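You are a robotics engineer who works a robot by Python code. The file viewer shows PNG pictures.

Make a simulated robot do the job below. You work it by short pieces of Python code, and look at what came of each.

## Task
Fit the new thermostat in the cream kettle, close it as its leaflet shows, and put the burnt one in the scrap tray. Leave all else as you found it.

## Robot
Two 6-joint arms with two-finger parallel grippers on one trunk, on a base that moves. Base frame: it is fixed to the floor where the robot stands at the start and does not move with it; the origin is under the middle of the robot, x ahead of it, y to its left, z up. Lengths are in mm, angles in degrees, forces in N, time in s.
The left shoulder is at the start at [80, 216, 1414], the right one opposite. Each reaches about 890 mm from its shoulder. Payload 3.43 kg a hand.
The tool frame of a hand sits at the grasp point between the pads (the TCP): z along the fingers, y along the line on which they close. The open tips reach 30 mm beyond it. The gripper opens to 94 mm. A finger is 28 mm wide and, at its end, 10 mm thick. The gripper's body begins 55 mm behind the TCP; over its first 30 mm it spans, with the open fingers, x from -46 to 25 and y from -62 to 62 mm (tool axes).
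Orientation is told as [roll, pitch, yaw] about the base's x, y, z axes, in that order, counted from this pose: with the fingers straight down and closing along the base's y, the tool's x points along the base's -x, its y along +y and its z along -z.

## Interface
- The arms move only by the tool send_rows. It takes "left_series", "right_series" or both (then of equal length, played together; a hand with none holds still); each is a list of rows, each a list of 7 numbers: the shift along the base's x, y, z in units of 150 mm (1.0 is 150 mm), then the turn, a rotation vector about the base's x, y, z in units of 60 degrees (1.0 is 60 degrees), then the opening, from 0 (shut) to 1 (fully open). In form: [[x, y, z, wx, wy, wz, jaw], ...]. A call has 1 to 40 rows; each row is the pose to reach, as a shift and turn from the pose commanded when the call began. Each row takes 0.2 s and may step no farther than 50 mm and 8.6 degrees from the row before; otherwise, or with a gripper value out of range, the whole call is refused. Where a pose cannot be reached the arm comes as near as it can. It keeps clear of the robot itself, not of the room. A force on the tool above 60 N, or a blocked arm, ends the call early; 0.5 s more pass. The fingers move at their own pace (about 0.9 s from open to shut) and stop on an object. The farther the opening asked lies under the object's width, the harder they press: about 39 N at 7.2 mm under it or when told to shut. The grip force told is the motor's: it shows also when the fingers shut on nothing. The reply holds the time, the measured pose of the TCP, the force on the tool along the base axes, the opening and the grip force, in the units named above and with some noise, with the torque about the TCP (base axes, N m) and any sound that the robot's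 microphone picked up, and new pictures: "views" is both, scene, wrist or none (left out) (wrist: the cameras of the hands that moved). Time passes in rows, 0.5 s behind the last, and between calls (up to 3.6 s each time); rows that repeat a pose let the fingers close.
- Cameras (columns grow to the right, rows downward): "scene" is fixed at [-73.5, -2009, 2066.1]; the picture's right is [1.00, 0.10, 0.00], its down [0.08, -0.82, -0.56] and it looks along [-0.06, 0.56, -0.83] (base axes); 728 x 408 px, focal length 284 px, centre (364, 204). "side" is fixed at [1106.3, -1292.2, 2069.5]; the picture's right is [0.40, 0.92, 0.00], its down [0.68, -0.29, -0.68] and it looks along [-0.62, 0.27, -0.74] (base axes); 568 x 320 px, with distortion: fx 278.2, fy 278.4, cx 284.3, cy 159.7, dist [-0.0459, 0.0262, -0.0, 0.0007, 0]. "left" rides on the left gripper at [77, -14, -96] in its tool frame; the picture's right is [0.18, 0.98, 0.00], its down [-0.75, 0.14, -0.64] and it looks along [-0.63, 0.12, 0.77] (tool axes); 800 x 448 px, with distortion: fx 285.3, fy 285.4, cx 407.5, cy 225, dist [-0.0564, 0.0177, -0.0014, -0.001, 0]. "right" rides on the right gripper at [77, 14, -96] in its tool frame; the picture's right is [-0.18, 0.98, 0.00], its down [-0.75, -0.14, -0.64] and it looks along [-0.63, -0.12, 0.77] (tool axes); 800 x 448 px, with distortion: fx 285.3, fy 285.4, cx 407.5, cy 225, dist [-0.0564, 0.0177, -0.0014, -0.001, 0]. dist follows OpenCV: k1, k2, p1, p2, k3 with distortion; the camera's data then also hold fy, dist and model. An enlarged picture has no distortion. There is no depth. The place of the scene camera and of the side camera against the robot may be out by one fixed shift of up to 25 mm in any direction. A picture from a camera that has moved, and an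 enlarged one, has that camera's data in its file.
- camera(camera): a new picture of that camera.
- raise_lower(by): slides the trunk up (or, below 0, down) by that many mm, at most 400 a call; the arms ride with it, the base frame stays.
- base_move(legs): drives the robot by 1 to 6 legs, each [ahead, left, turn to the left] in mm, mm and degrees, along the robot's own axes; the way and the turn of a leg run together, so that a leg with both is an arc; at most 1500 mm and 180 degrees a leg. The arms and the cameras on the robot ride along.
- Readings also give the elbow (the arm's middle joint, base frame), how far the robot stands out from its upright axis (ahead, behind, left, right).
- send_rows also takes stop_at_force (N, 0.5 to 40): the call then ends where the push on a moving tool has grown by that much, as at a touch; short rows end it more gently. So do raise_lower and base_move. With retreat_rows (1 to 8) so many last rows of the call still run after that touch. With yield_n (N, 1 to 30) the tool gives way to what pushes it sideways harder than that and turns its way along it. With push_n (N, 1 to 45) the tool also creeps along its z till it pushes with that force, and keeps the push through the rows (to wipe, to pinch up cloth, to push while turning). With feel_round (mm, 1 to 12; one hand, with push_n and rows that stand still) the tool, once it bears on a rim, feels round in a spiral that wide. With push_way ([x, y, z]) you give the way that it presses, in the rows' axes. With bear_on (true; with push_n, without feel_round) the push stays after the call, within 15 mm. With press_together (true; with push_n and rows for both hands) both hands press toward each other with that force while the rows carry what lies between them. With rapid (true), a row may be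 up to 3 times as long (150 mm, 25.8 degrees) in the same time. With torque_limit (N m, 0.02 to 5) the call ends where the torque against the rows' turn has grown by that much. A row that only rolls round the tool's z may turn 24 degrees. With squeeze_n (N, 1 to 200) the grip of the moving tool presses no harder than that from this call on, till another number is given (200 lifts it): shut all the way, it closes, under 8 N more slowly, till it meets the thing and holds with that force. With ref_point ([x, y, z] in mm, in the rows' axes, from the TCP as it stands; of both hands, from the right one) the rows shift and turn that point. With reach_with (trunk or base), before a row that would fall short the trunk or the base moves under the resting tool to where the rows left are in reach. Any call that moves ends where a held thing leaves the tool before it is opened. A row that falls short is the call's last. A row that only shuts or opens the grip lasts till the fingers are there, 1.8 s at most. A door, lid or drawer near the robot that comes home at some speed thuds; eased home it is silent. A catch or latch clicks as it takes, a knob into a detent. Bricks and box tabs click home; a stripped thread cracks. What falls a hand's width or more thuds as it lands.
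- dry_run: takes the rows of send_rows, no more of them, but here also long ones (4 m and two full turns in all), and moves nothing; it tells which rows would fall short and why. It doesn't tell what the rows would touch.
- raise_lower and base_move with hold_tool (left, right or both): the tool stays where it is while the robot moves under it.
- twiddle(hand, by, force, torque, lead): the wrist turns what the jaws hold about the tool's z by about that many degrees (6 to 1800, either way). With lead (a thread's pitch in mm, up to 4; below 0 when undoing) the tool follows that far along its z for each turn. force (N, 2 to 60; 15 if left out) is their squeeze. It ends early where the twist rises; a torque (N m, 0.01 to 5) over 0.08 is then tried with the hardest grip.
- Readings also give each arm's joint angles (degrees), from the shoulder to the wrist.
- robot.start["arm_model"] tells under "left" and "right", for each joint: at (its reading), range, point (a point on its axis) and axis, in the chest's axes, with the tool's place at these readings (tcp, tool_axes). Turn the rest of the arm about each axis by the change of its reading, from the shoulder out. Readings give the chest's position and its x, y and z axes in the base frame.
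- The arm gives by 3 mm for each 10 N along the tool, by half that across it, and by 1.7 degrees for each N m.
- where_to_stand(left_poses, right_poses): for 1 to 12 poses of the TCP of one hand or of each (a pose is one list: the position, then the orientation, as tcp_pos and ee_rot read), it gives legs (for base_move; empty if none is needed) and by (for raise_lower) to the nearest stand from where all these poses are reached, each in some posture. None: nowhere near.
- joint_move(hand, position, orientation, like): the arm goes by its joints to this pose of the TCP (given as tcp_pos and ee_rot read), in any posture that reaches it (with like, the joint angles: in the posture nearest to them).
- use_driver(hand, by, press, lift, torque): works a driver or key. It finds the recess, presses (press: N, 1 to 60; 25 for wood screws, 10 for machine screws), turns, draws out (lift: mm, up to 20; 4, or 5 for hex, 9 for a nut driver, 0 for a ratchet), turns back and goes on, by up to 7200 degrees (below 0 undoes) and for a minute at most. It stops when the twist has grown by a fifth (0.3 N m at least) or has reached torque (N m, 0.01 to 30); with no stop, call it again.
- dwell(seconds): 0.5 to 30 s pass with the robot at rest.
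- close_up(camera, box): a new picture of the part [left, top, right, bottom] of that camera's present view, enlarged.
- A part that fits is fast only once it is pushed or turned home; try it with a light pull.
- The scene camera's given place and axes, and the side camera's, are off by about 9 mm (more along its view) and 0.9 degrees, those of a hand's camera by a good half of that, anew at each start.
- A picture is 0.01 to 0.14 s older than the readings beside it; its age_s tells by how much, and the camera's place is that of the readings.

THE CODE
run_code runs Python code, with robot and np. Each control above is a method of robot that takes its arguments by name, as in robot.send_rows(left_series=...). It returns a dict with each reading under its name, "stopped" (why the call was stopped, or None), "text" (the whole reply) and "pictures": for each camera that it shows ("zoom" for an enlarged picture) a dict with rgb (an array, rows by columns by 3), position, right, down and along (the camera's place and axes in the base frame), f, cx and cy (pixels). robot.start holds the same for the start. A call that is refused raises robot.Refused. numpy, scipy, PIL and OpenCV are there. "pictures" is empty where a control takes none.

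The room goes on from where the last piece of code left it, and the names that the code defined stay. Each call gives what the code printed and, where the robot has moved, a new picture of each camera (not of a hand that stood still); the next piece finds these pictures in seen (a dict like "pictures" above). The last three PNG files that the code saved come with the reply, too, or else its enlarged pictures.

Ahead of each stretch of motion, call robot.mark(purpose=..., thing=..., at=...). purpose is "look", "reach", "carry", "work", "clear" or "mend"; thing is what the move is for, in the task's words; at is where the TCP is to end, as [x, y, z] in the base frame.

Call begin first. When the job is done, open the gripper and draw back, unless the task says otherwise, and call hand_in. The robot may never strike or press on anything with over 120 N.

Request:
begin()

```text
The code runs in /workdir/runs/start0.
time: 0.0
left_tcp_pos: [318.0, 35.9, 937.6]
left_ee_rot: [-0.1, 0.0, -0.1]
left_contact_force: [0.1, 0.2, -0.4]
left_torque: [0.04, 0.01, -0.01]
left_width: 94.2
left_grip_force: 0.1
left_joint angles: [-37.2, -7.2, 0.0, 120.8, 0.0, -113.6, 37.2]
left_elbow: [74.7, 223.5, 1049.6]
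right_tcp_pos: [480.4, -297.0, 899.2]
right_ee_rot: [0.0, 0.0, 0.2]
right_contact_force: [0.2, -0.3, 0.5]
right_torque: [-0.02, 0.0, -0.03]
right_width: 94.0
right_grip_force: 0.0
right_joint angles: [11.5, 8.8, 0.0, 95.7, 0.0, -104.5, -11.5]
right_elbow: [171.0, -235.5, 1060.3]
trunk travel left (down, up): [-746.0, 94.0]
robot x, y, heading: [3.0, 0.8, -0.1]
stands out: [527.0, 332.0, 314.0, 359.0]
chest position: [1.2, -0.9, 1414.7]
chest axes: [[1.0, 0.0, -0.0002], [0.0, 1.0, 0.0], [0.0002, 0.0, 1.0]]
at 0 s; pictures: scene, right, left, side
```

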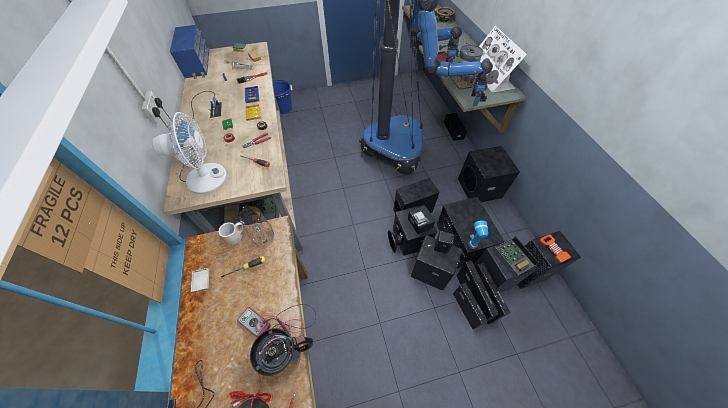

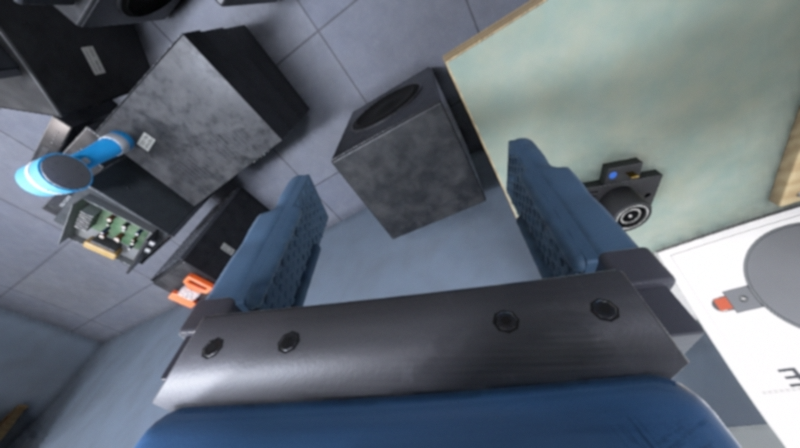

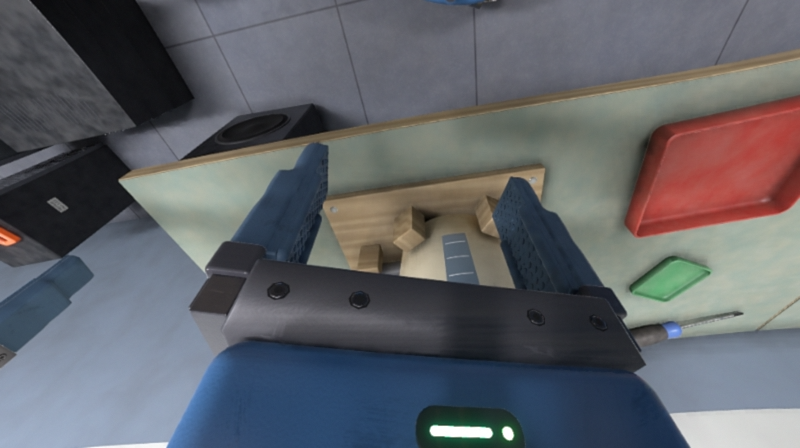

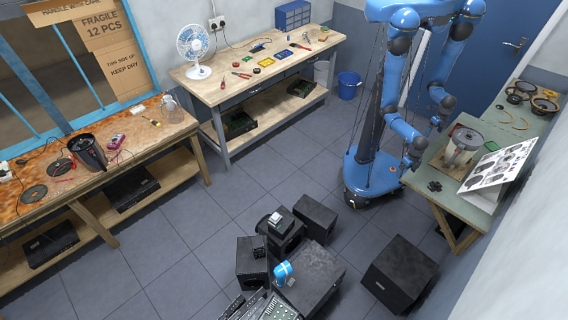

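```python
from PIL import Image
import cv2
def save(p,name,scale=1):
    im=Image.fromarray(np.asarray(p['rgb']).astype(np.uint8))
    if scale!=1: im=im.resize((int(im.width*scale),int(im.height*scale)),Image.LANCZOS)
    im.save(name)
r=robot.close_up(camera='scene',box=[430,10,550,110]); z1=r['pictures']['zoom']; save(z1,'a.png')
print(r['text'])
r=robot.close_up(camera='side',box=[410,105,550,205]); z2=r['pictures']['zoom']; save(z2,'b.png')
r=robot.close_up(camera='side',box=[450,130,545,200]); z3=r['pictures']['zoom']; save(z3,'c.png')
print({k:v for k,v in z3.items() if k!='rgb'}, z3['rgb'].shape)
print(robot.start.keys()); print(robot.start['arm_model'])
for k,p in robot.start['pictures'].items(): print(k,{a:b for a,b in p.items() if a!='rgb'})
```

```text
4.08 times; it has an f, cx and cy of its own
{'position': array([ 1106.3, -1292.2,  2069.5]), 'right': array([0.3974, 0.9176, 0.    ]), 'down': array([ 0.6769, -0.2932, -0.6752]), 'along': array([-0.6196,  0.2683, -0.7377]), 'f': 1246.4, 'cx': -686.6, 'cy': 135.3, 'age_s': 0.09} (319, 568, 3)
dict_keys(['stopped', 'text', 'time', 'left_tcp_pos', 'left_ee_rot', 'left_contact_force', 'left_torque', 'left_width', 'left_grip_force', 'left_joint angles', 'left_elbow', 'right_tcp_pos', 'right_ee_rot', 'right_contact_force', 'right_torque', 'right_width', 'right_grip_force', 'right_joint angles', 'right_elbow', 'trunk travel left (down, up)', 'robot x, y, heading', 'stands out', 'chest position', 'chest axes', 'pictures', 'arm_model'])
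{'left': {'at': [-37.17, -7.16, 0.0, 120.81, 0.02, -113.63, 37.18], 'range': [[-107.0, 107.0], [-66.0, 124.0], [0.0, 0.0], [2.0, 147.0], [-164.0, 164.0], [-115.0, 115.0], [-172.0, 172.0]], 'point': [[79.8, 215.7, 102.1], [79.8, 215.7, 0.2], [69.0, 223.9, -107.7], [73.1, 220.8, -364.0], [159.1, 155.6, -357.1], [316.7, 36.1, -270.5], [316.7, 36.0, -340.5]], 'axis': [[-0.0002, 0.0, 1.0], [-0.6041, -0.7969, -0.0001], [0.0, 0.0, 0.0], [-0.6041, -0.7969, -0.0001], [-0.7299, 0.5534, -0.4012], [-0.6043, -0.7968, 0.0003], [-0.0002, 0.0005, 1.0]], 'slides': [False, False, False, False, False, False, False], 'tcp': [316.8, 36.0, -475.5], 'tool_axes': [[-1.0, -0.0001, -0.0002], [-0.0001, 1.0, -0.0005], [0.0002, -0.0005, -1.0]]}, 'right': {'at': [11.48, 8.78, 0.0, 95.74, 0.0, -104.52, -11.48], 'range': [[-107.0, 107.0], [-66.0, 124.0], [0.0, 0.0], [2.0, 147.0], [-164.0, 164.0], [-115.0, 115.0], [-172.0, 172.0]], 'point': [[79.8, -215.6, 102.1], [79.8, -215.6, 0.2], [96.1, -218.9, -107.2], [169.9, -233.9, -352.3], [275.4, -255.3, -362.6], [480.2, -296.9, -308.5], [480.3, -296.9, -378.5]], 'axis': [[0.0002, 0.0, -1.0], [-0.1991, -0.98, 0.0], [0.0, 0.0, 0.0], [-0.1991, -0.98, 0.0], [0.9487, -0.1927, 0.2508], [-0.1991, -0.98, 0.0001], [0.0, -0.0001, -1.0]], 'slides': [False, False, False, False, False, False, False], 'tcp': [480.3, -296.9, -513.5], 'tool_axes': [[-1.0, 0.0, 0.0], [0.0, 1.0, -0.0001], [0.0, -0.0001, -1.0]]}}
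scene {'position': array([  -73.5, -2009. ,  2066.1]), 'right': array([0.9951, 0.099 , 0.    ]), 'down': array([ 0.082 , -0.824 , -0.5606]), 'along': array([-0.0555,  0.5578, -0.8281]), 'f': 284.3, 'cx': 364.0, 'cy': 204.0, 'age_s': 0.098}
right {'position': array([ 404.1, -283.8,  996.3]), 'right': array([ 0.185 ,  0.9827, -0.0011]), 'down': array([ 0.7533, -0.1411,  0.6424]), 'along': array([ 0.6312, -0.1197, -0.7664]), 'f': 285.3, 'cx': 407.5, 'cy': 225.0, 'fy': 285.4, 'dist': array([-0.0564,  0.0177, -0.0014, -0.001 ,  0.    ]), 'model': 'radial', 'age_s': 0.044}
left {'position': array([ 241.8,   20.5, 1033.4]), 'right': array([-0.1856,  0.9826, -0.001 ]), 'down': array([0.7526, 0.1428, 0.6428]), 'along': array([ 0.6318,  0.1187, -0.766 ]), 'f': 285.3, 'cx': 407.5, 'cy': 225.0, 'fy': 285.4, 'dist': array([-0.0564,  0.0177, -0.0014, -0.001 ,  0.    ]), 'model': 'radial', 'age_s': 0.037}
side {'position': array([ 1106.3, -1292.2,  2069.5]), 'right': array([0.3974, 0.9176, 0.    ]), 'down': array([ 0.6769, -0.2932, -0.6752]), 'along': array([-0.6196,  0.2683, -0.7377]), 'f': 278.2, 'cx': 284.3, 'cy': 159.7, 'fy': 278.4, 'dist': array([-0.0459,  0.0262, -0.    ,  0.0007,  0.    ]), 'model': 'radial', 'age_s': 0.09}
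at 0 s; pictures: a.png, b.png, c.png
```

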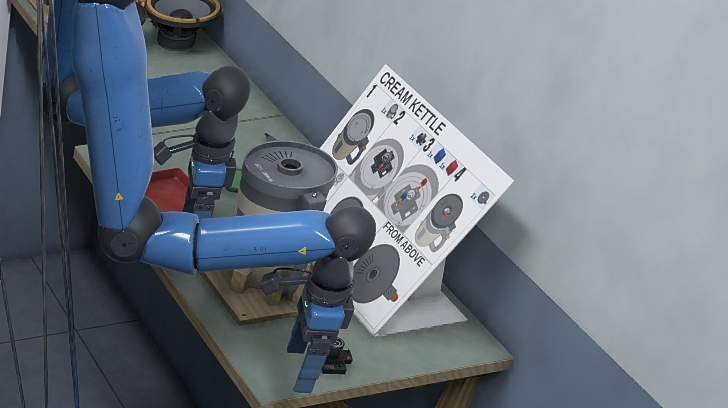

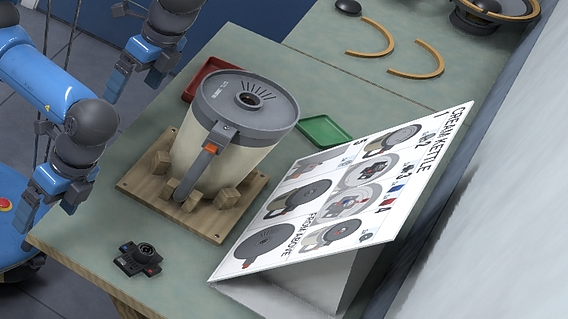

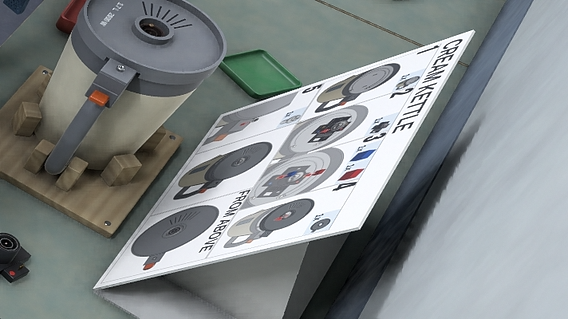

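```python
r=robot.close_up(camera='scene',box=[475,23,535,95]); z1=r['pictures']['zoom']; save(z1,'a.png',2); print(r['text'])
r=robot.close_up(camera='side',box=[455,135,540,195]); z2=r['pictures']['zoom']; save(z2,'b.png',2.5); print(r['text'])
r=robot.close_up(camera='side',box=[420,122,505,175]); z3=r['pictures']['zoom']; save(z3,'c.png',2); print(r['text'])
```

```text
5.67 times; it has an f, cx and cy of its own
5.22 times; it has an f, cx and cy of its own
5.92 times; it has an f, cx and cy of its own
at 0 s; pictures: a.png, b.png, c.png
```

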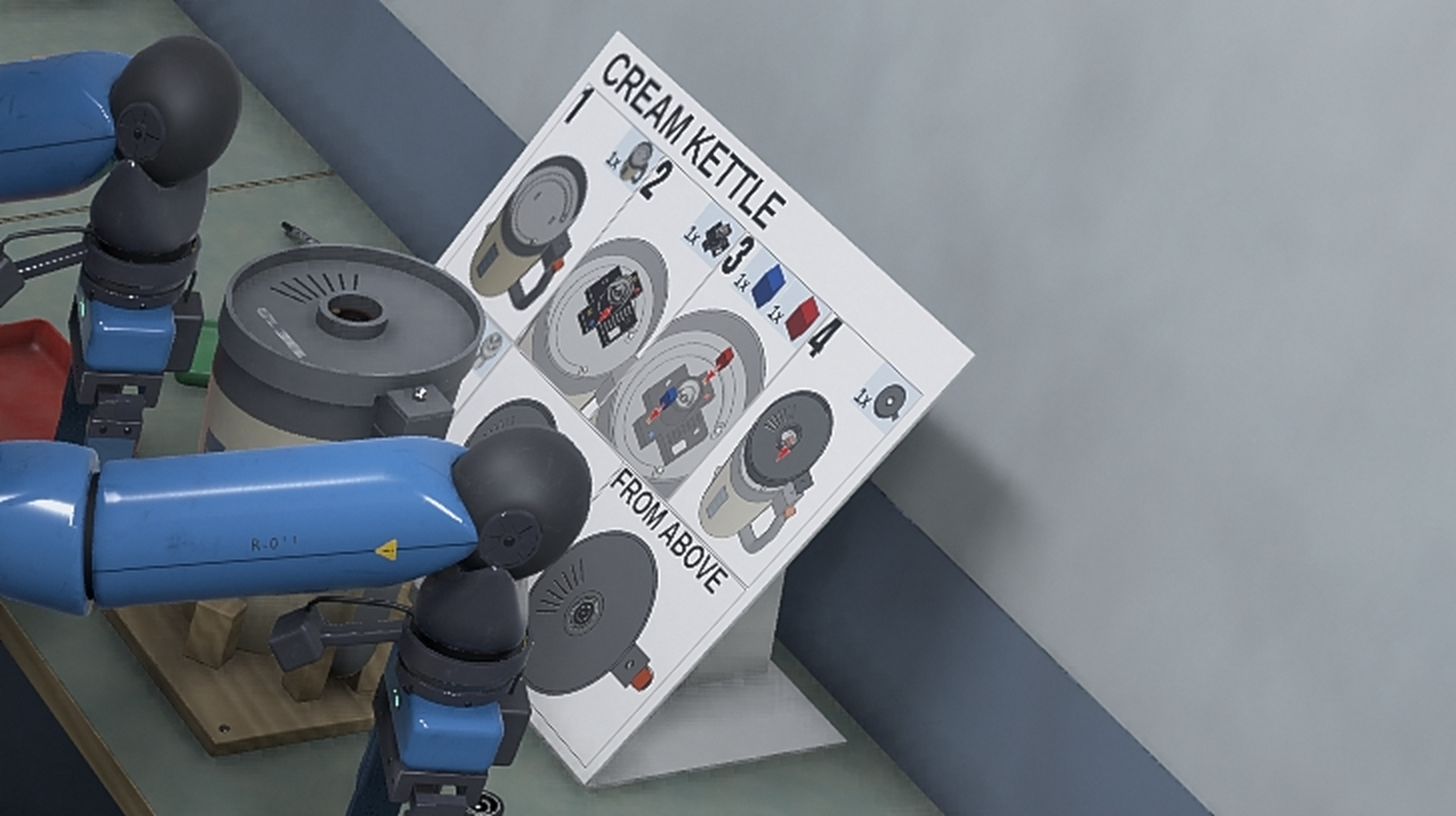

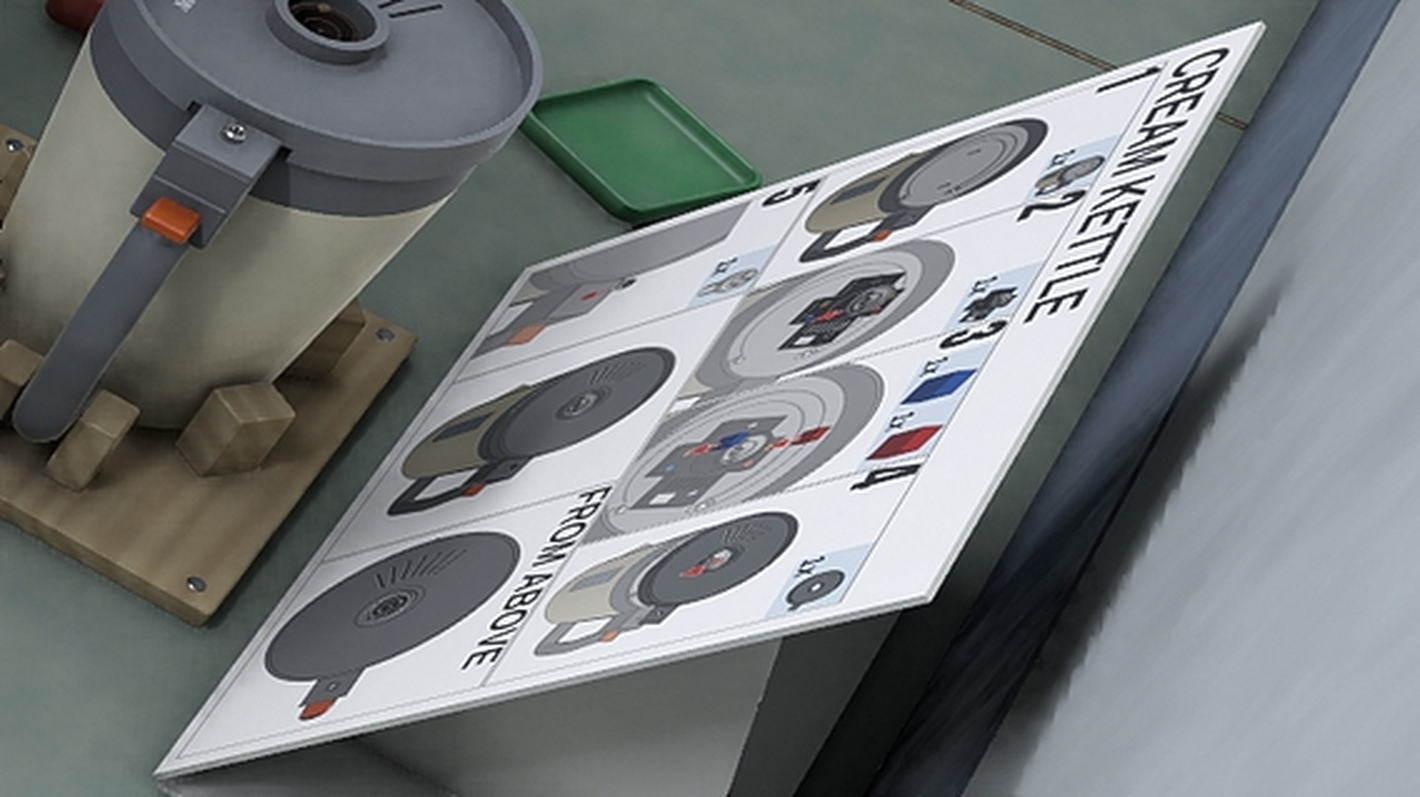

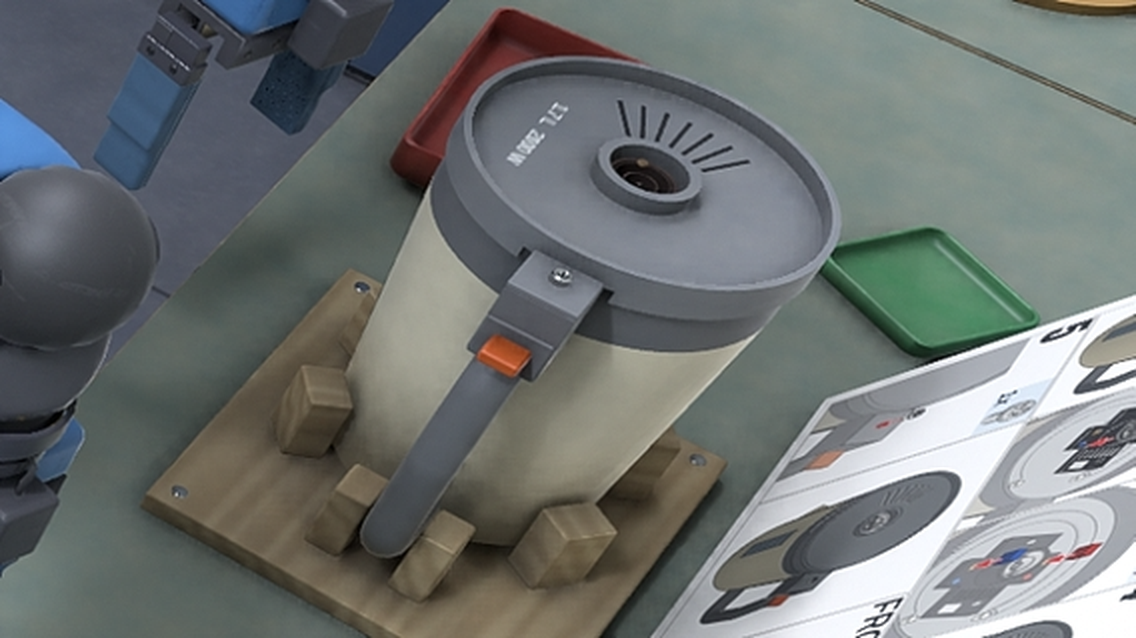

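```python
from scipy.spatial.transform import Rotation as Rot
def ray(p,u,v):
    fx=p['f']; fy=p.get('fy',fx)
    if p.get('dist') is not None:
        K=np.array([[fx,0,p['cx']],[0,fy,p['cy']],[0,0,1.]])
        x,y=cv2.undistortPointsIter(np.array([[[u,v]]],float),K,np.array(p['dist'],float),None,None,(3,100,1e-9))[0,0]
    else: x=(u-p['cx'])/fx; y=(v-p['cy'])/fy
    d=x*np.array(p['right'])+y*np.array(p['down'])+np.array(p['along'])
    return np.array(p['position'],float), d/np.linalg.norm(d)
def proj(p,X):
    X=np.atleast_2d(X)-np.array(p['position'])
    c=np.stack([X@p['right'],X@p['down'],X@p['along']],1)
    fx=p['f']; fy=p.get('fy',fx)
    K=np.array([[fx,0,p['cx']],[0,fy,p['cy']],[0,0,1.]])
    d=np.array(p['dist'],float) if p.get('dist') is not None else np.zeros(5)
    return cv2.projectPoints(c,np.zeros(3),np.zeros(3),K,d)[0][:,0]
def tri(*rs):
    A=np.zeros((3,3));b=np.zeros(3)
    for o,d in rs:
        M=np.eye(3)-np.outer(d,d);A+=M;b+=M@o
    X=np.linalg.solve(A,b)
    return X.round(1),[round(float(np.linalg.norm(np.cross(X-o,d))),1) for o,d in rs]
def onz(r,z):
    o,d=r; return (o+d*(z-o[2])/d[2]).round(1)
print('screw',tri(ray(z1,421/2,392/2),ray(z3,561/2,275/2)))
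print('hub',tri(ray(z1,352/2,309/2),ray(z3,650/2,168/2)))
print('board screw',tri(ray(z1,224/2,728/2),ray(z3,179/2,492/2)))
print('leaf TL',tri(ray(z1,617/2,32/2),ray(z2,1262/2.5,22/2.5)))
print('leaf TR',tri(ray(z1,974/2,354/2),ray(z2,929/2.5,598/2.5)))
print('leaf BR',tri(ray(z1,585/2,784/2),ray(z2,157/2.5,772/2.5)))
src=np.float32([[1262,22],[929,598],[157,772],[527,269]])/2.5
H=cv2.getPerspectiveTransform(src,np.float32([[0,0],[1600,0],[1600,1130],[0,1130]]))
Image.fromarray(cv2.warpPerspective(z2['rgb'],H,(1600,1130),flags=cv2.INTER_CUBIC)).save('a.png')
r=robot.close_up(camera='right',box=[570,140,690,250]); z4=r['pictures']['zoom']; save(z4,'b.png',1.5); print(r['text'])
r=robot.close_up(camera='left',box=[600,240,780,360]); z5=r['pictures']['zoom']; save(z5,'c.png',1.5); print(r['text'])
```

```text
screw (array([ 515.6,   10.2, 1014.4]), [13.0, 13.0])
hub (array([ 482.5,   97.5, 1019. ]), [14.0, 14.0])
board screw (array([444.7, -48.2, 820.2]), [13.0, 13.0])
leaf TL (array([ 666.4,  360.5, 1072.8]), [14.5, 14.5])
leaf TR (array([ 813.4,  -19. , 1068.1]), [12.3, 12.3])
leaf BR (array([673.7, -73.6, 812.8]), [14.0, 14.0])
3.90 times; it has an f, cx and cy of its own
3.54 times; it has an f, cx and cy of its own
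at 0 s; pictures: a.png, b.png, c.png
```

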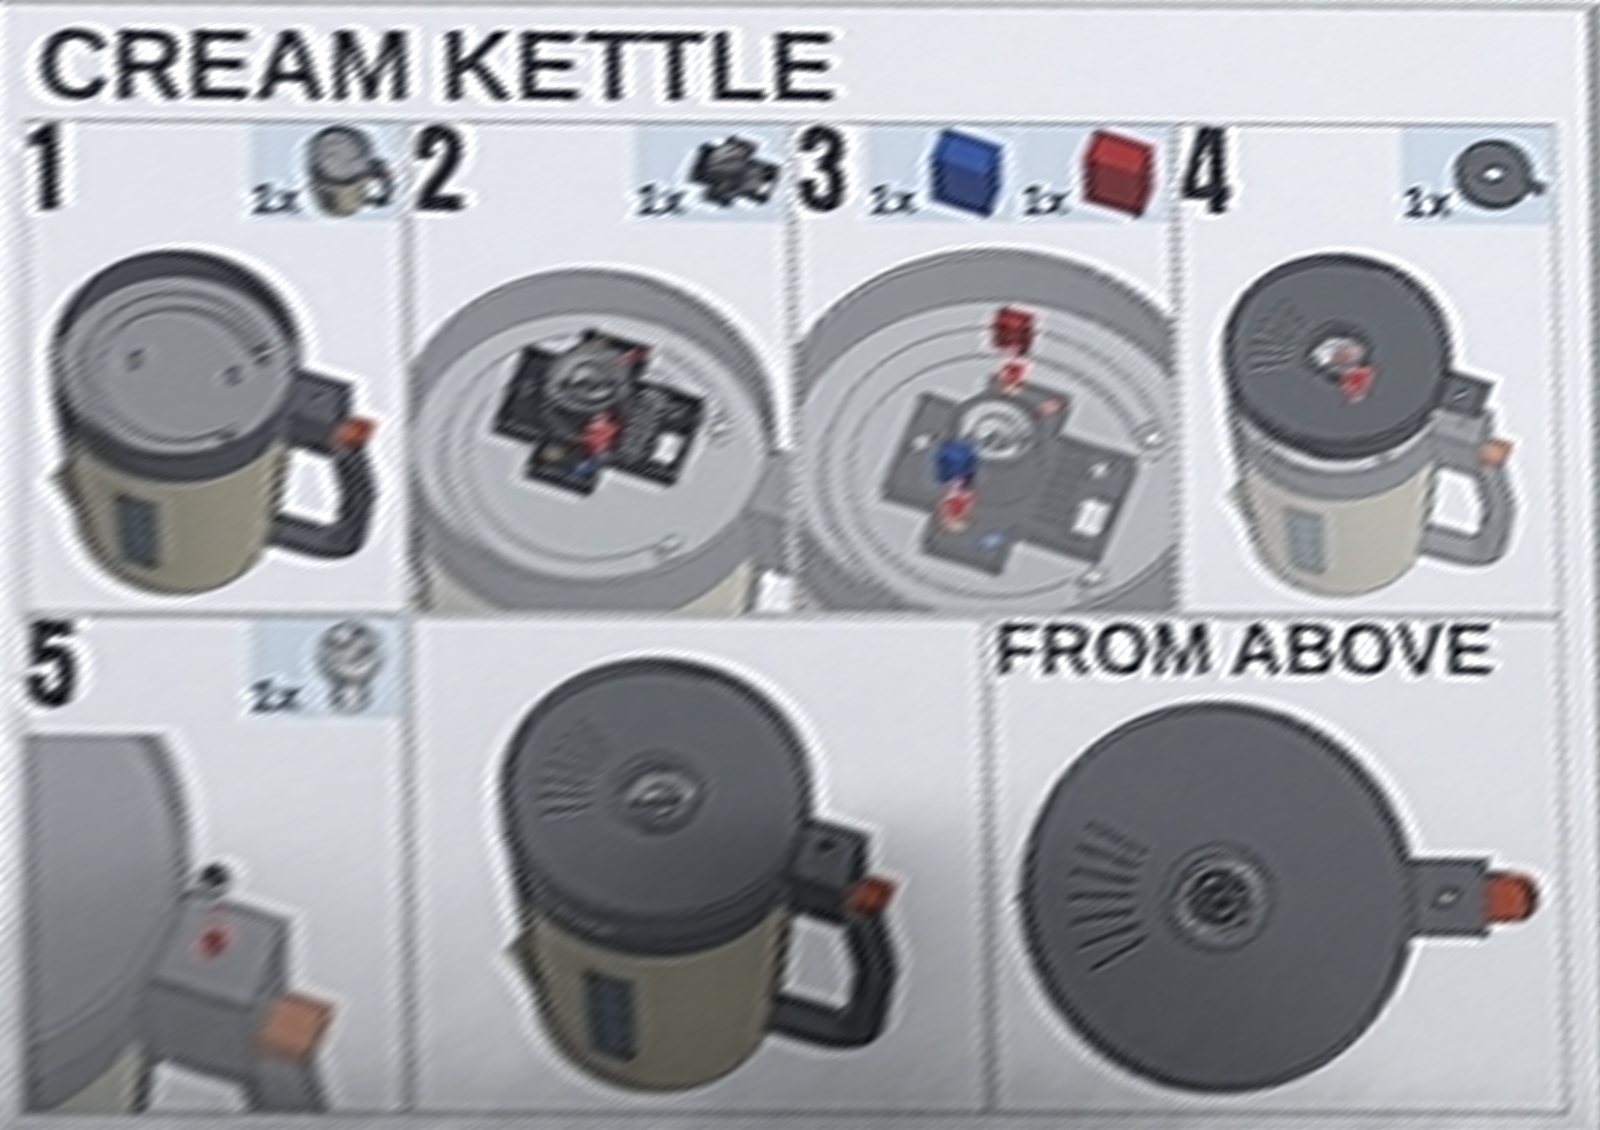

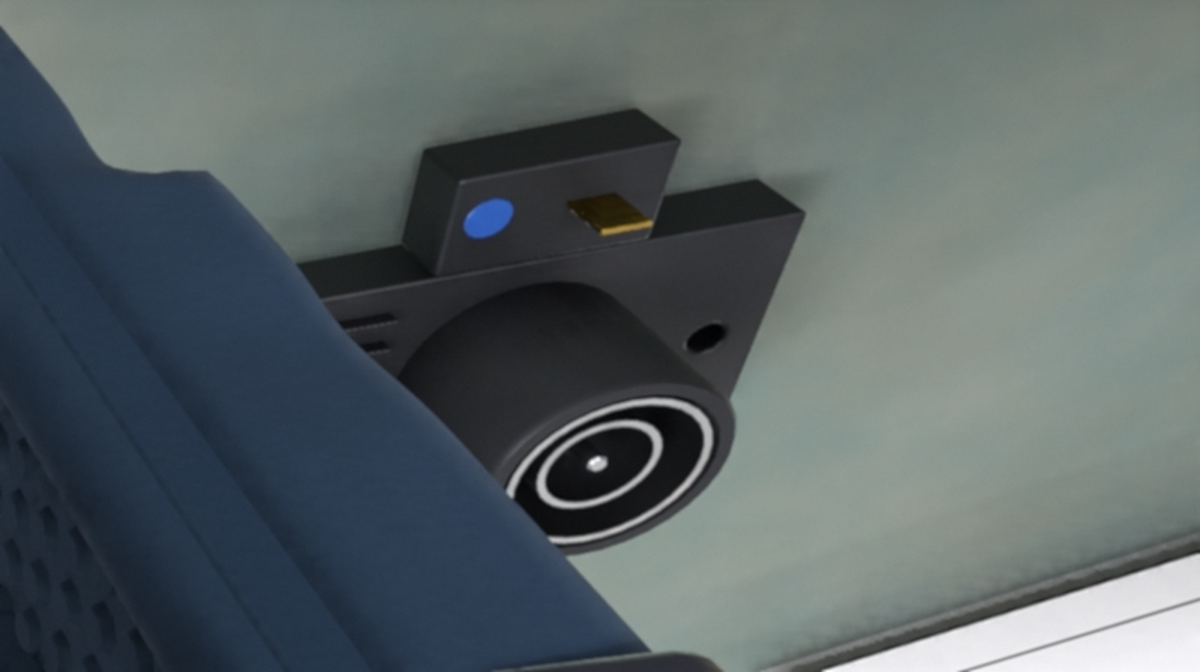

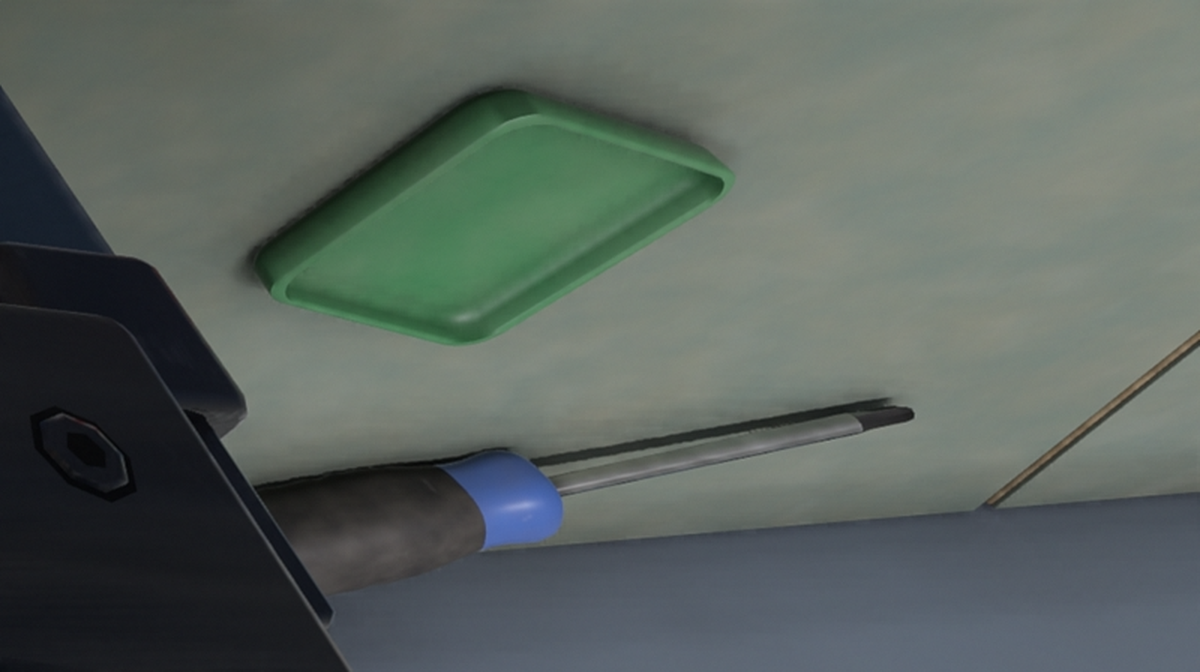

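```python
L0=robot.start['pictures']['left']; R0=robot.start['pictures']['right']
r=robot.close_up(camera='left',box=[560,50,800,260]); z6=r['pictures']['zoom']; save(z6,'a.png',1.5)
r=robot.close_up(camera='scene',box=[400,0,500,68]); z7=r['pictures']['zoom']; save(z7,'b.png',2)
r=robot.close_up(camera='side',box=[470,75,568,160]); z8=r['pictures']['zoom']; save(z8,'c.png',2)
for z in (800,810,820):
    print(z,'tip',onz(ray(z5,914/1.5,413/1.5),z+5),'ferrule',onz(ray(z5,555/1.5,487/1.5),z+12),'green',[onz(ray(z5,u/1.5,v/1.5),z+12) for u,v in [(275,295),(525,115),(735,180),(465,347)]])
    print('  red',[onz(ray(L0,u,v),z+20) for u,v in [(665,132),(633,236),(800,212),(800,100)]])
    print('  bench corner', onz(ray(L0,120,180),z), onz(ray(R0,445,62),z), onz(ray(L0,800,55),z))
    print('  thermo',onz(ray(z4,597/1.5,463/1.5),z+28))
print(tri(ray(L0,120,180),ray(R0,445,62)))
```

```text
800 tip [507.7 587.8 805. ] ferrule [549.2 508.3 812. ] green [array([485.6, 369.9, 812. ]), array([419.3, 377.8, 812. ]), array([429. , 440.9, 812. ]), array([495.7, 431.6, 812. ])]
  red [array([285.8, 236.2, 820. ]), array([389. , 287.6, 820. ]), array([330.5, 430. , 820. ]), array([246.9, 315.5, 820. ])]
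  bench corner [ 430.8 -230.   800. ] [ 441.8 -267.6  800. ] [222.8 308.5 800. ]
  thermo [ 565.6 -139.1  828. ]
810 tip [496.1 563.  815. ] ferrule [535.3 486.3 822. ] green [array([474.6, 354.1, 822. ]), array([411.3, 361.7, 822. ]), array([420.5, 421.9, 822. ]), array([484.3, 413. , 822. ])]
  red [array([283.7, 226.1, 830. ]), array([382.1, 275.1, 830. ]), array([326.3, 410.8, 830. ]), array([246.7, 301.6, 830. ])]
  bench corner [ 422.7 -219.3  810. ] [ 439.9 -268.5  810. ] [223.6 296.1 810. ]
  thermo [ 556.  -147.7  838. ]
820 tip [484.4 538.1 825. ] ferrule [521.4 464.2 832. ] green [array([463.6, 338.4, 832. ]), array([403.3, 345.5, 832. ]), array([412.1, 402.9, 832. ]), array([472.8, 394.5, 832. ])]
  red [array([281.7, 216. , 840. ]), array([375.2, 262.6, 840. ]), array([322.2, 391.7, 840. ]), array([246.4, 287.8, 840. ])]
  bench corner [ 414.6 -208.6  820. ] [ 438.  -269.3  820. ] [224.4 283.8 820. ]
  thermo [ 546.4 -156.3  848. ]
(array([ 451.1, -263.3,  769.9]), [3.9, 3.9])
at 0 s; pictures: a.png, b.png, c.png
```

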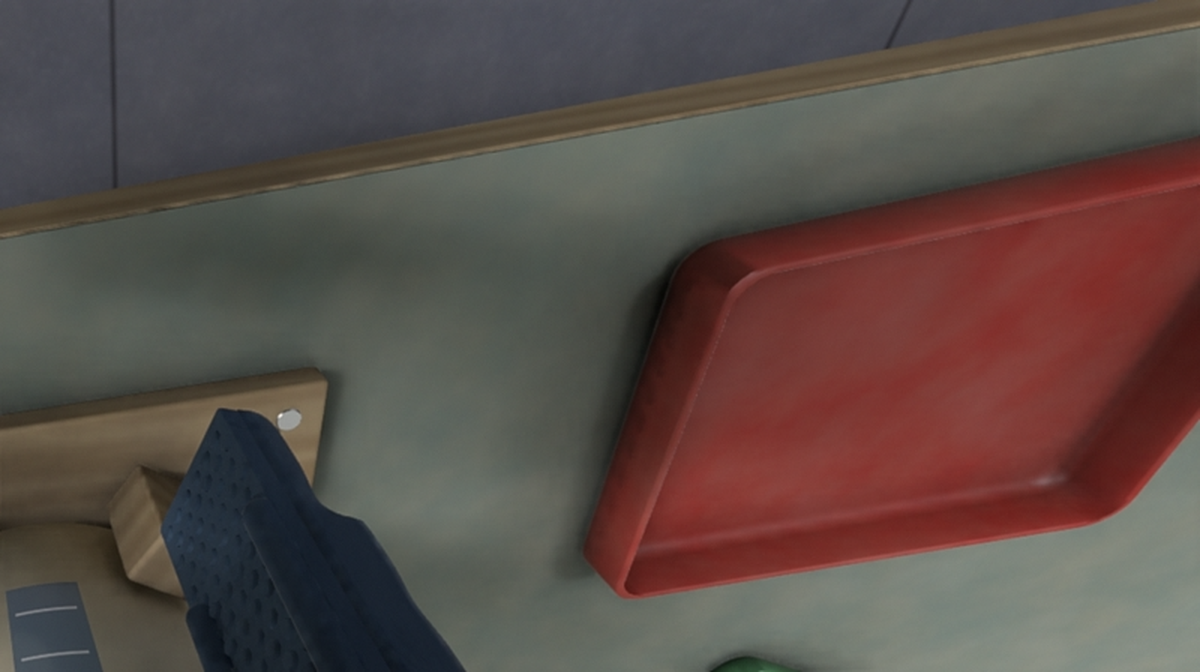

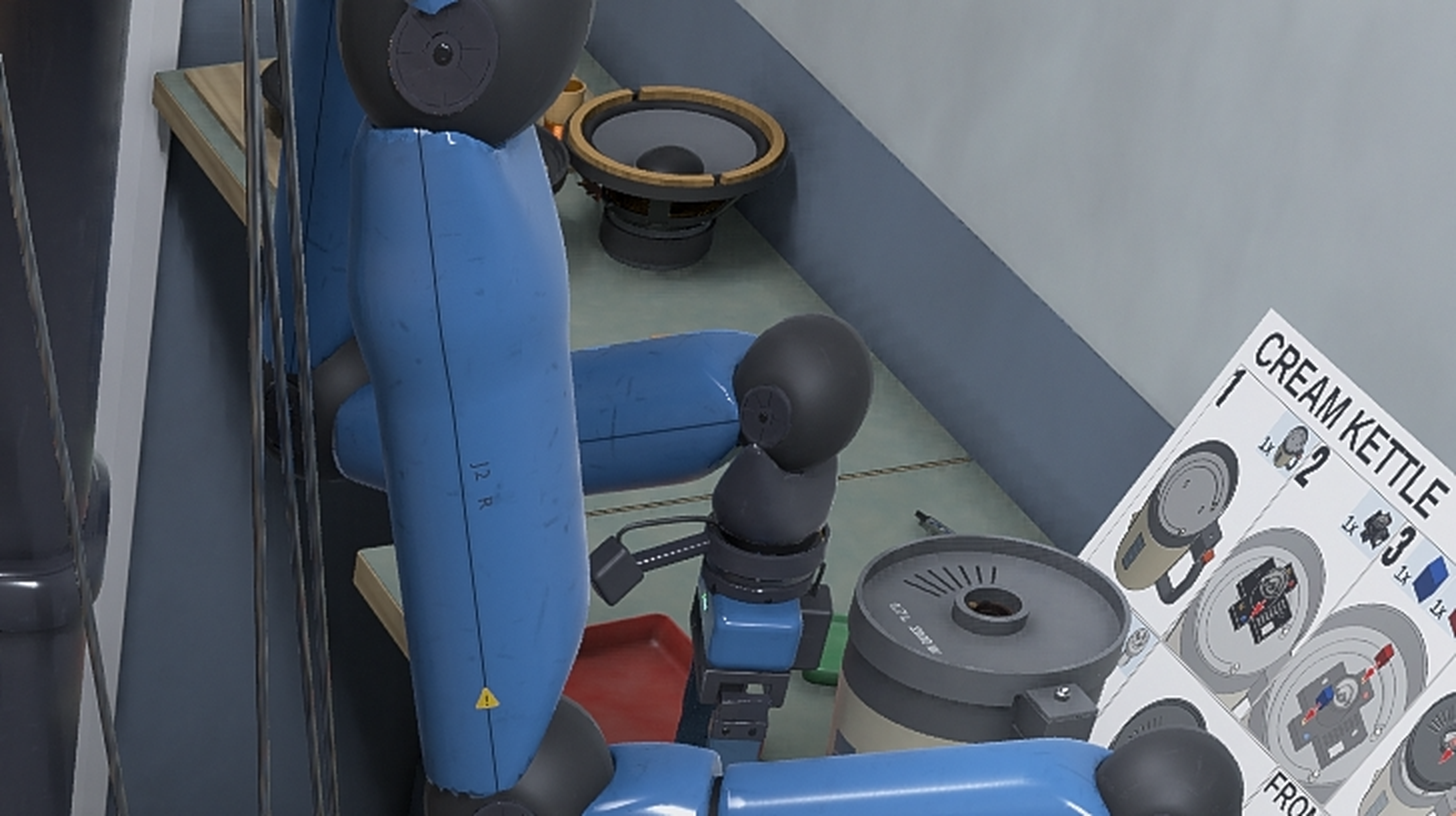

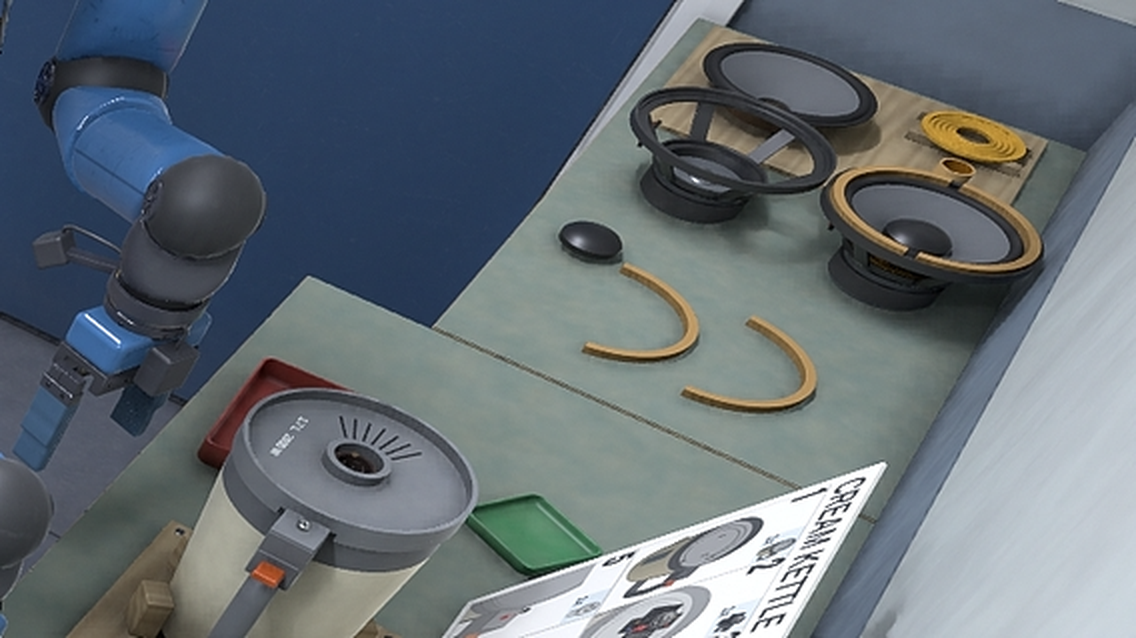

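```python
from scipy.optimize import least_squares
from scipy.spatial.transform import Slerp
RB=np.diag([-1.,1,-1])
def Rrpy(r): return Rot.from_euler('xyz',r,degrees=True).as_matrix()@RB
def rpy(R): return Rot.from_matrix(R@RB).as_euler('xyz',degrees=True)
def Rv(v): return Rot.from_rotvec(np.radians(v)).as_matrix()
AM=robot.start['arm_model']
def fk(h,q,chest=(1.2,-0.9,1414.7)):
    m=AM[h]; R=np.eye(3); t=np.zeros(3); pts=[]
    for i in range(7):
        p=np.array(m['point'][i]); a=np.array(m['axis'][i])
        pts.append(R@p+t+chest)
        if np.linalg.norm(a)>0:
            Ri=Rv(a/np.linalg.norm(a)*(q[i]-m['at'][i])); t=t+R@(p-Ri@p); R=R@Ri
    return R@np.array(m['tcp'])+t+chest, R@np.array(m['tool_axes']).T, np.array(pts)
def ik(h,P,R,q0=None,chest=(1.2,-0.9,1414.7)):
    m=AM[h]; q0=np.array(m['at'] if q0 is None else q0,float); idx=[0,1,3,4,5,6]
    lo=np.array(m['range'])[idx,0]; hi=np.array(m['range'])[idx,1]
    def f(x):
        q=np.zeros(7); q[idx]=x; p,r,_=fk(h,q,np.array(chest))
        return np.r_[p-P, 5*np.degrees(Rot.from_matrix(r@R.T).as_rotvec())]
    s=least_squares(f,np.clip(q0[idx],lo+.01,hi-.01),bounds=(lo,hi))
    q=np.zeros(7); q[idx]=s.x
    return q.round(1), round(float(np.linalg.norm(s.fun)),1)
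np.set_printoptions(suppress=True,precision=2,linewidth=160)
r=robot.camera(camera='left'); print(r.keys()); print(r['text'])
for cz in (1250,1300,1414,1500):
    ch=(1.2,-0.9,cz); print('chest',cz)
    for nm,h,P,o in [('drv','left',[600,530,790],[0,0,-62]),('screw','right',[515,10,1170],[0,0,0]),('kettle','left',[482,97,980],[0,0,20]),('new L','left',[590,-115,800],[0,0,20]),('new R','right',[590,-115,800],[0,0,20]),('red','left',[320,380,800],[0,0,20])]:
        q,e=ik(h,np.array(P),Rrpy(o),chest=ch); print('  ',nm,q,e,fk(h,q,np.array(ch))[2][3])
print('board screw FL',tri(ray(z6,289/1.5,420/1.5),ray(z3,361/2,287/2)))
print('tip',tri(ray(z5,914/1.5,413/1.5),ray(z7,917/2,513/2)))
r=robot.close_up(camera='side',box=[395,150,480,205]); z9=r['pictures']['zoom']; save(z9,'a.png',2)
r=robot.close_up(camera='scene',box=[440,55,530,123]); z10=r['pictures']['zoom']; save(z10,'b.png',2)
r=robot.close_up(camera='left',box=[100,130,360,276]); z11=r['pictures']['zoom']; save(z11,'c.png',1.5)
```

```text
dict_keys(['stopped', 'text', 'taken', 'pictures'])
taken
chest 1250
   drv [ 31.3  46.7   0.   43.9  -0.  -90.6 -93.3] 0.0 [ 328.1   364.99 1028.61]
   screw [ -27.6  100.5    0.     2.     0.  -115.    27.6] 148.4 [ 390.81  -54.56 1352.67]
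   kettle [ -16.4   14.5    0.   118.1   -0.  -115.    36.4] 121.9 [202.46 179.05 908.61]
   new L [-32.9  46.3   0.   46.5   0.  -92.8  52.9] 0.0 [ 322.49   58.6  1026.6 ]
   new R [ -11.3   28.3    0.    78.5    0.  -106.8   -8.7] 0.0 [ 281.48 -176.48  948.68]
   red [  34.7   -8.4    0.   125.3   -0.  -115.   -14.7] 12.4 [ 67.65 205.44 886.27]
chest 1300
   drv [ 31.3  51.3   0.   25.6  -0.  -77.  -93.3] 0.0 [ 342.48  373.74 1102.52]
   screw [ -27.6   43.3    0.    93.5    0.  -115.    27.6] 178.2 [ 325.18  -88.91 1061.86]
   kettle [ -16.4   13.3    0.   114.3   -0.  -115.    36.4] 89.1 [195.57 181.08 956.04]
   new L [-32.9  49.3   0.   31.6  -0.  -80.9  52.9] 0.0 [ 331.99   52.46 1091.96]
   new R [-11.3  27.4   0.   71.    0.  -98.4  -8.7] 0.0 [ 276.81 -177.41  995.51]
   red [  34.7   -9.3    0.   118.3   -0.  -109.   -14.7] 0.0 [ 62.96 202.19 936.57]
chest 1414
   drv [ 31.3  48.8   0.   12.5  -0.  -56.8 -93.3] 46.8 [ 334.87  369.11 1203.36]
   screw [ -27.6   31.9    0.    97.6    0.  -115.    27.6] 113.4 [ 278.62 -113.26 1126.11]
   kettle [ -16.4   12.5    0.   104.    -0.  -115.    36.4] 11.3 [ 190.95  182.44 1068.4 ]
   new L [-32.9  49.5   0.   12.5   0.  -57.9  52.9] 41.3 [ 332.59   52.07 1207.  ]
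   new R [-11.3  31.9   0.   42.4   0.  -74.3  -8.7] 0.0 [ 299.65 -172.85 1126.11]
   red [ 34.7  -9.9   0.   98.3  -0.  -88.4 -14.7] 0.0 [  59.83  200.02 1050.82]
chest 1500
   drv [ 31.3  42.9   0.   12.5  -0.  -47.4 -93.3] 94.4 [ 315.01  357.02 1259.94]
   screw [ -27.6   27.6    0.    94.7    0.  -115.    27.6] 59.0 [ 258.92 -123.56 1196.2 ]
   kettle [ -16.4   10.1    0.    92.8   -0.  -102.9   36.4] 0.0 [ 176.96  186.55 1149.91]
   new L [-32.9  43.5   0.   12.5   0.  -48.5  52.9] 88.0 [ 313.03   64.72 1262.82]
   new R [-11.3  40.    0.   12.5   0.  -49.8  -8.7] 29.8 [ 337.28 -165.33 1246.4 ]
   red [ 34.7  -6.    0.   78.5  -0.  -72.5 -14.7] 0.0 [  80.2   214.13 1135.9 ]
board screw FL (array([355.6, 163.7, 813.9]), [7.5, 7.5])
tip (array([590.7, 764.2, 733.2]), [0.8, 0.8])
at 0 s; pictures: a.png, b.png, c.png
```

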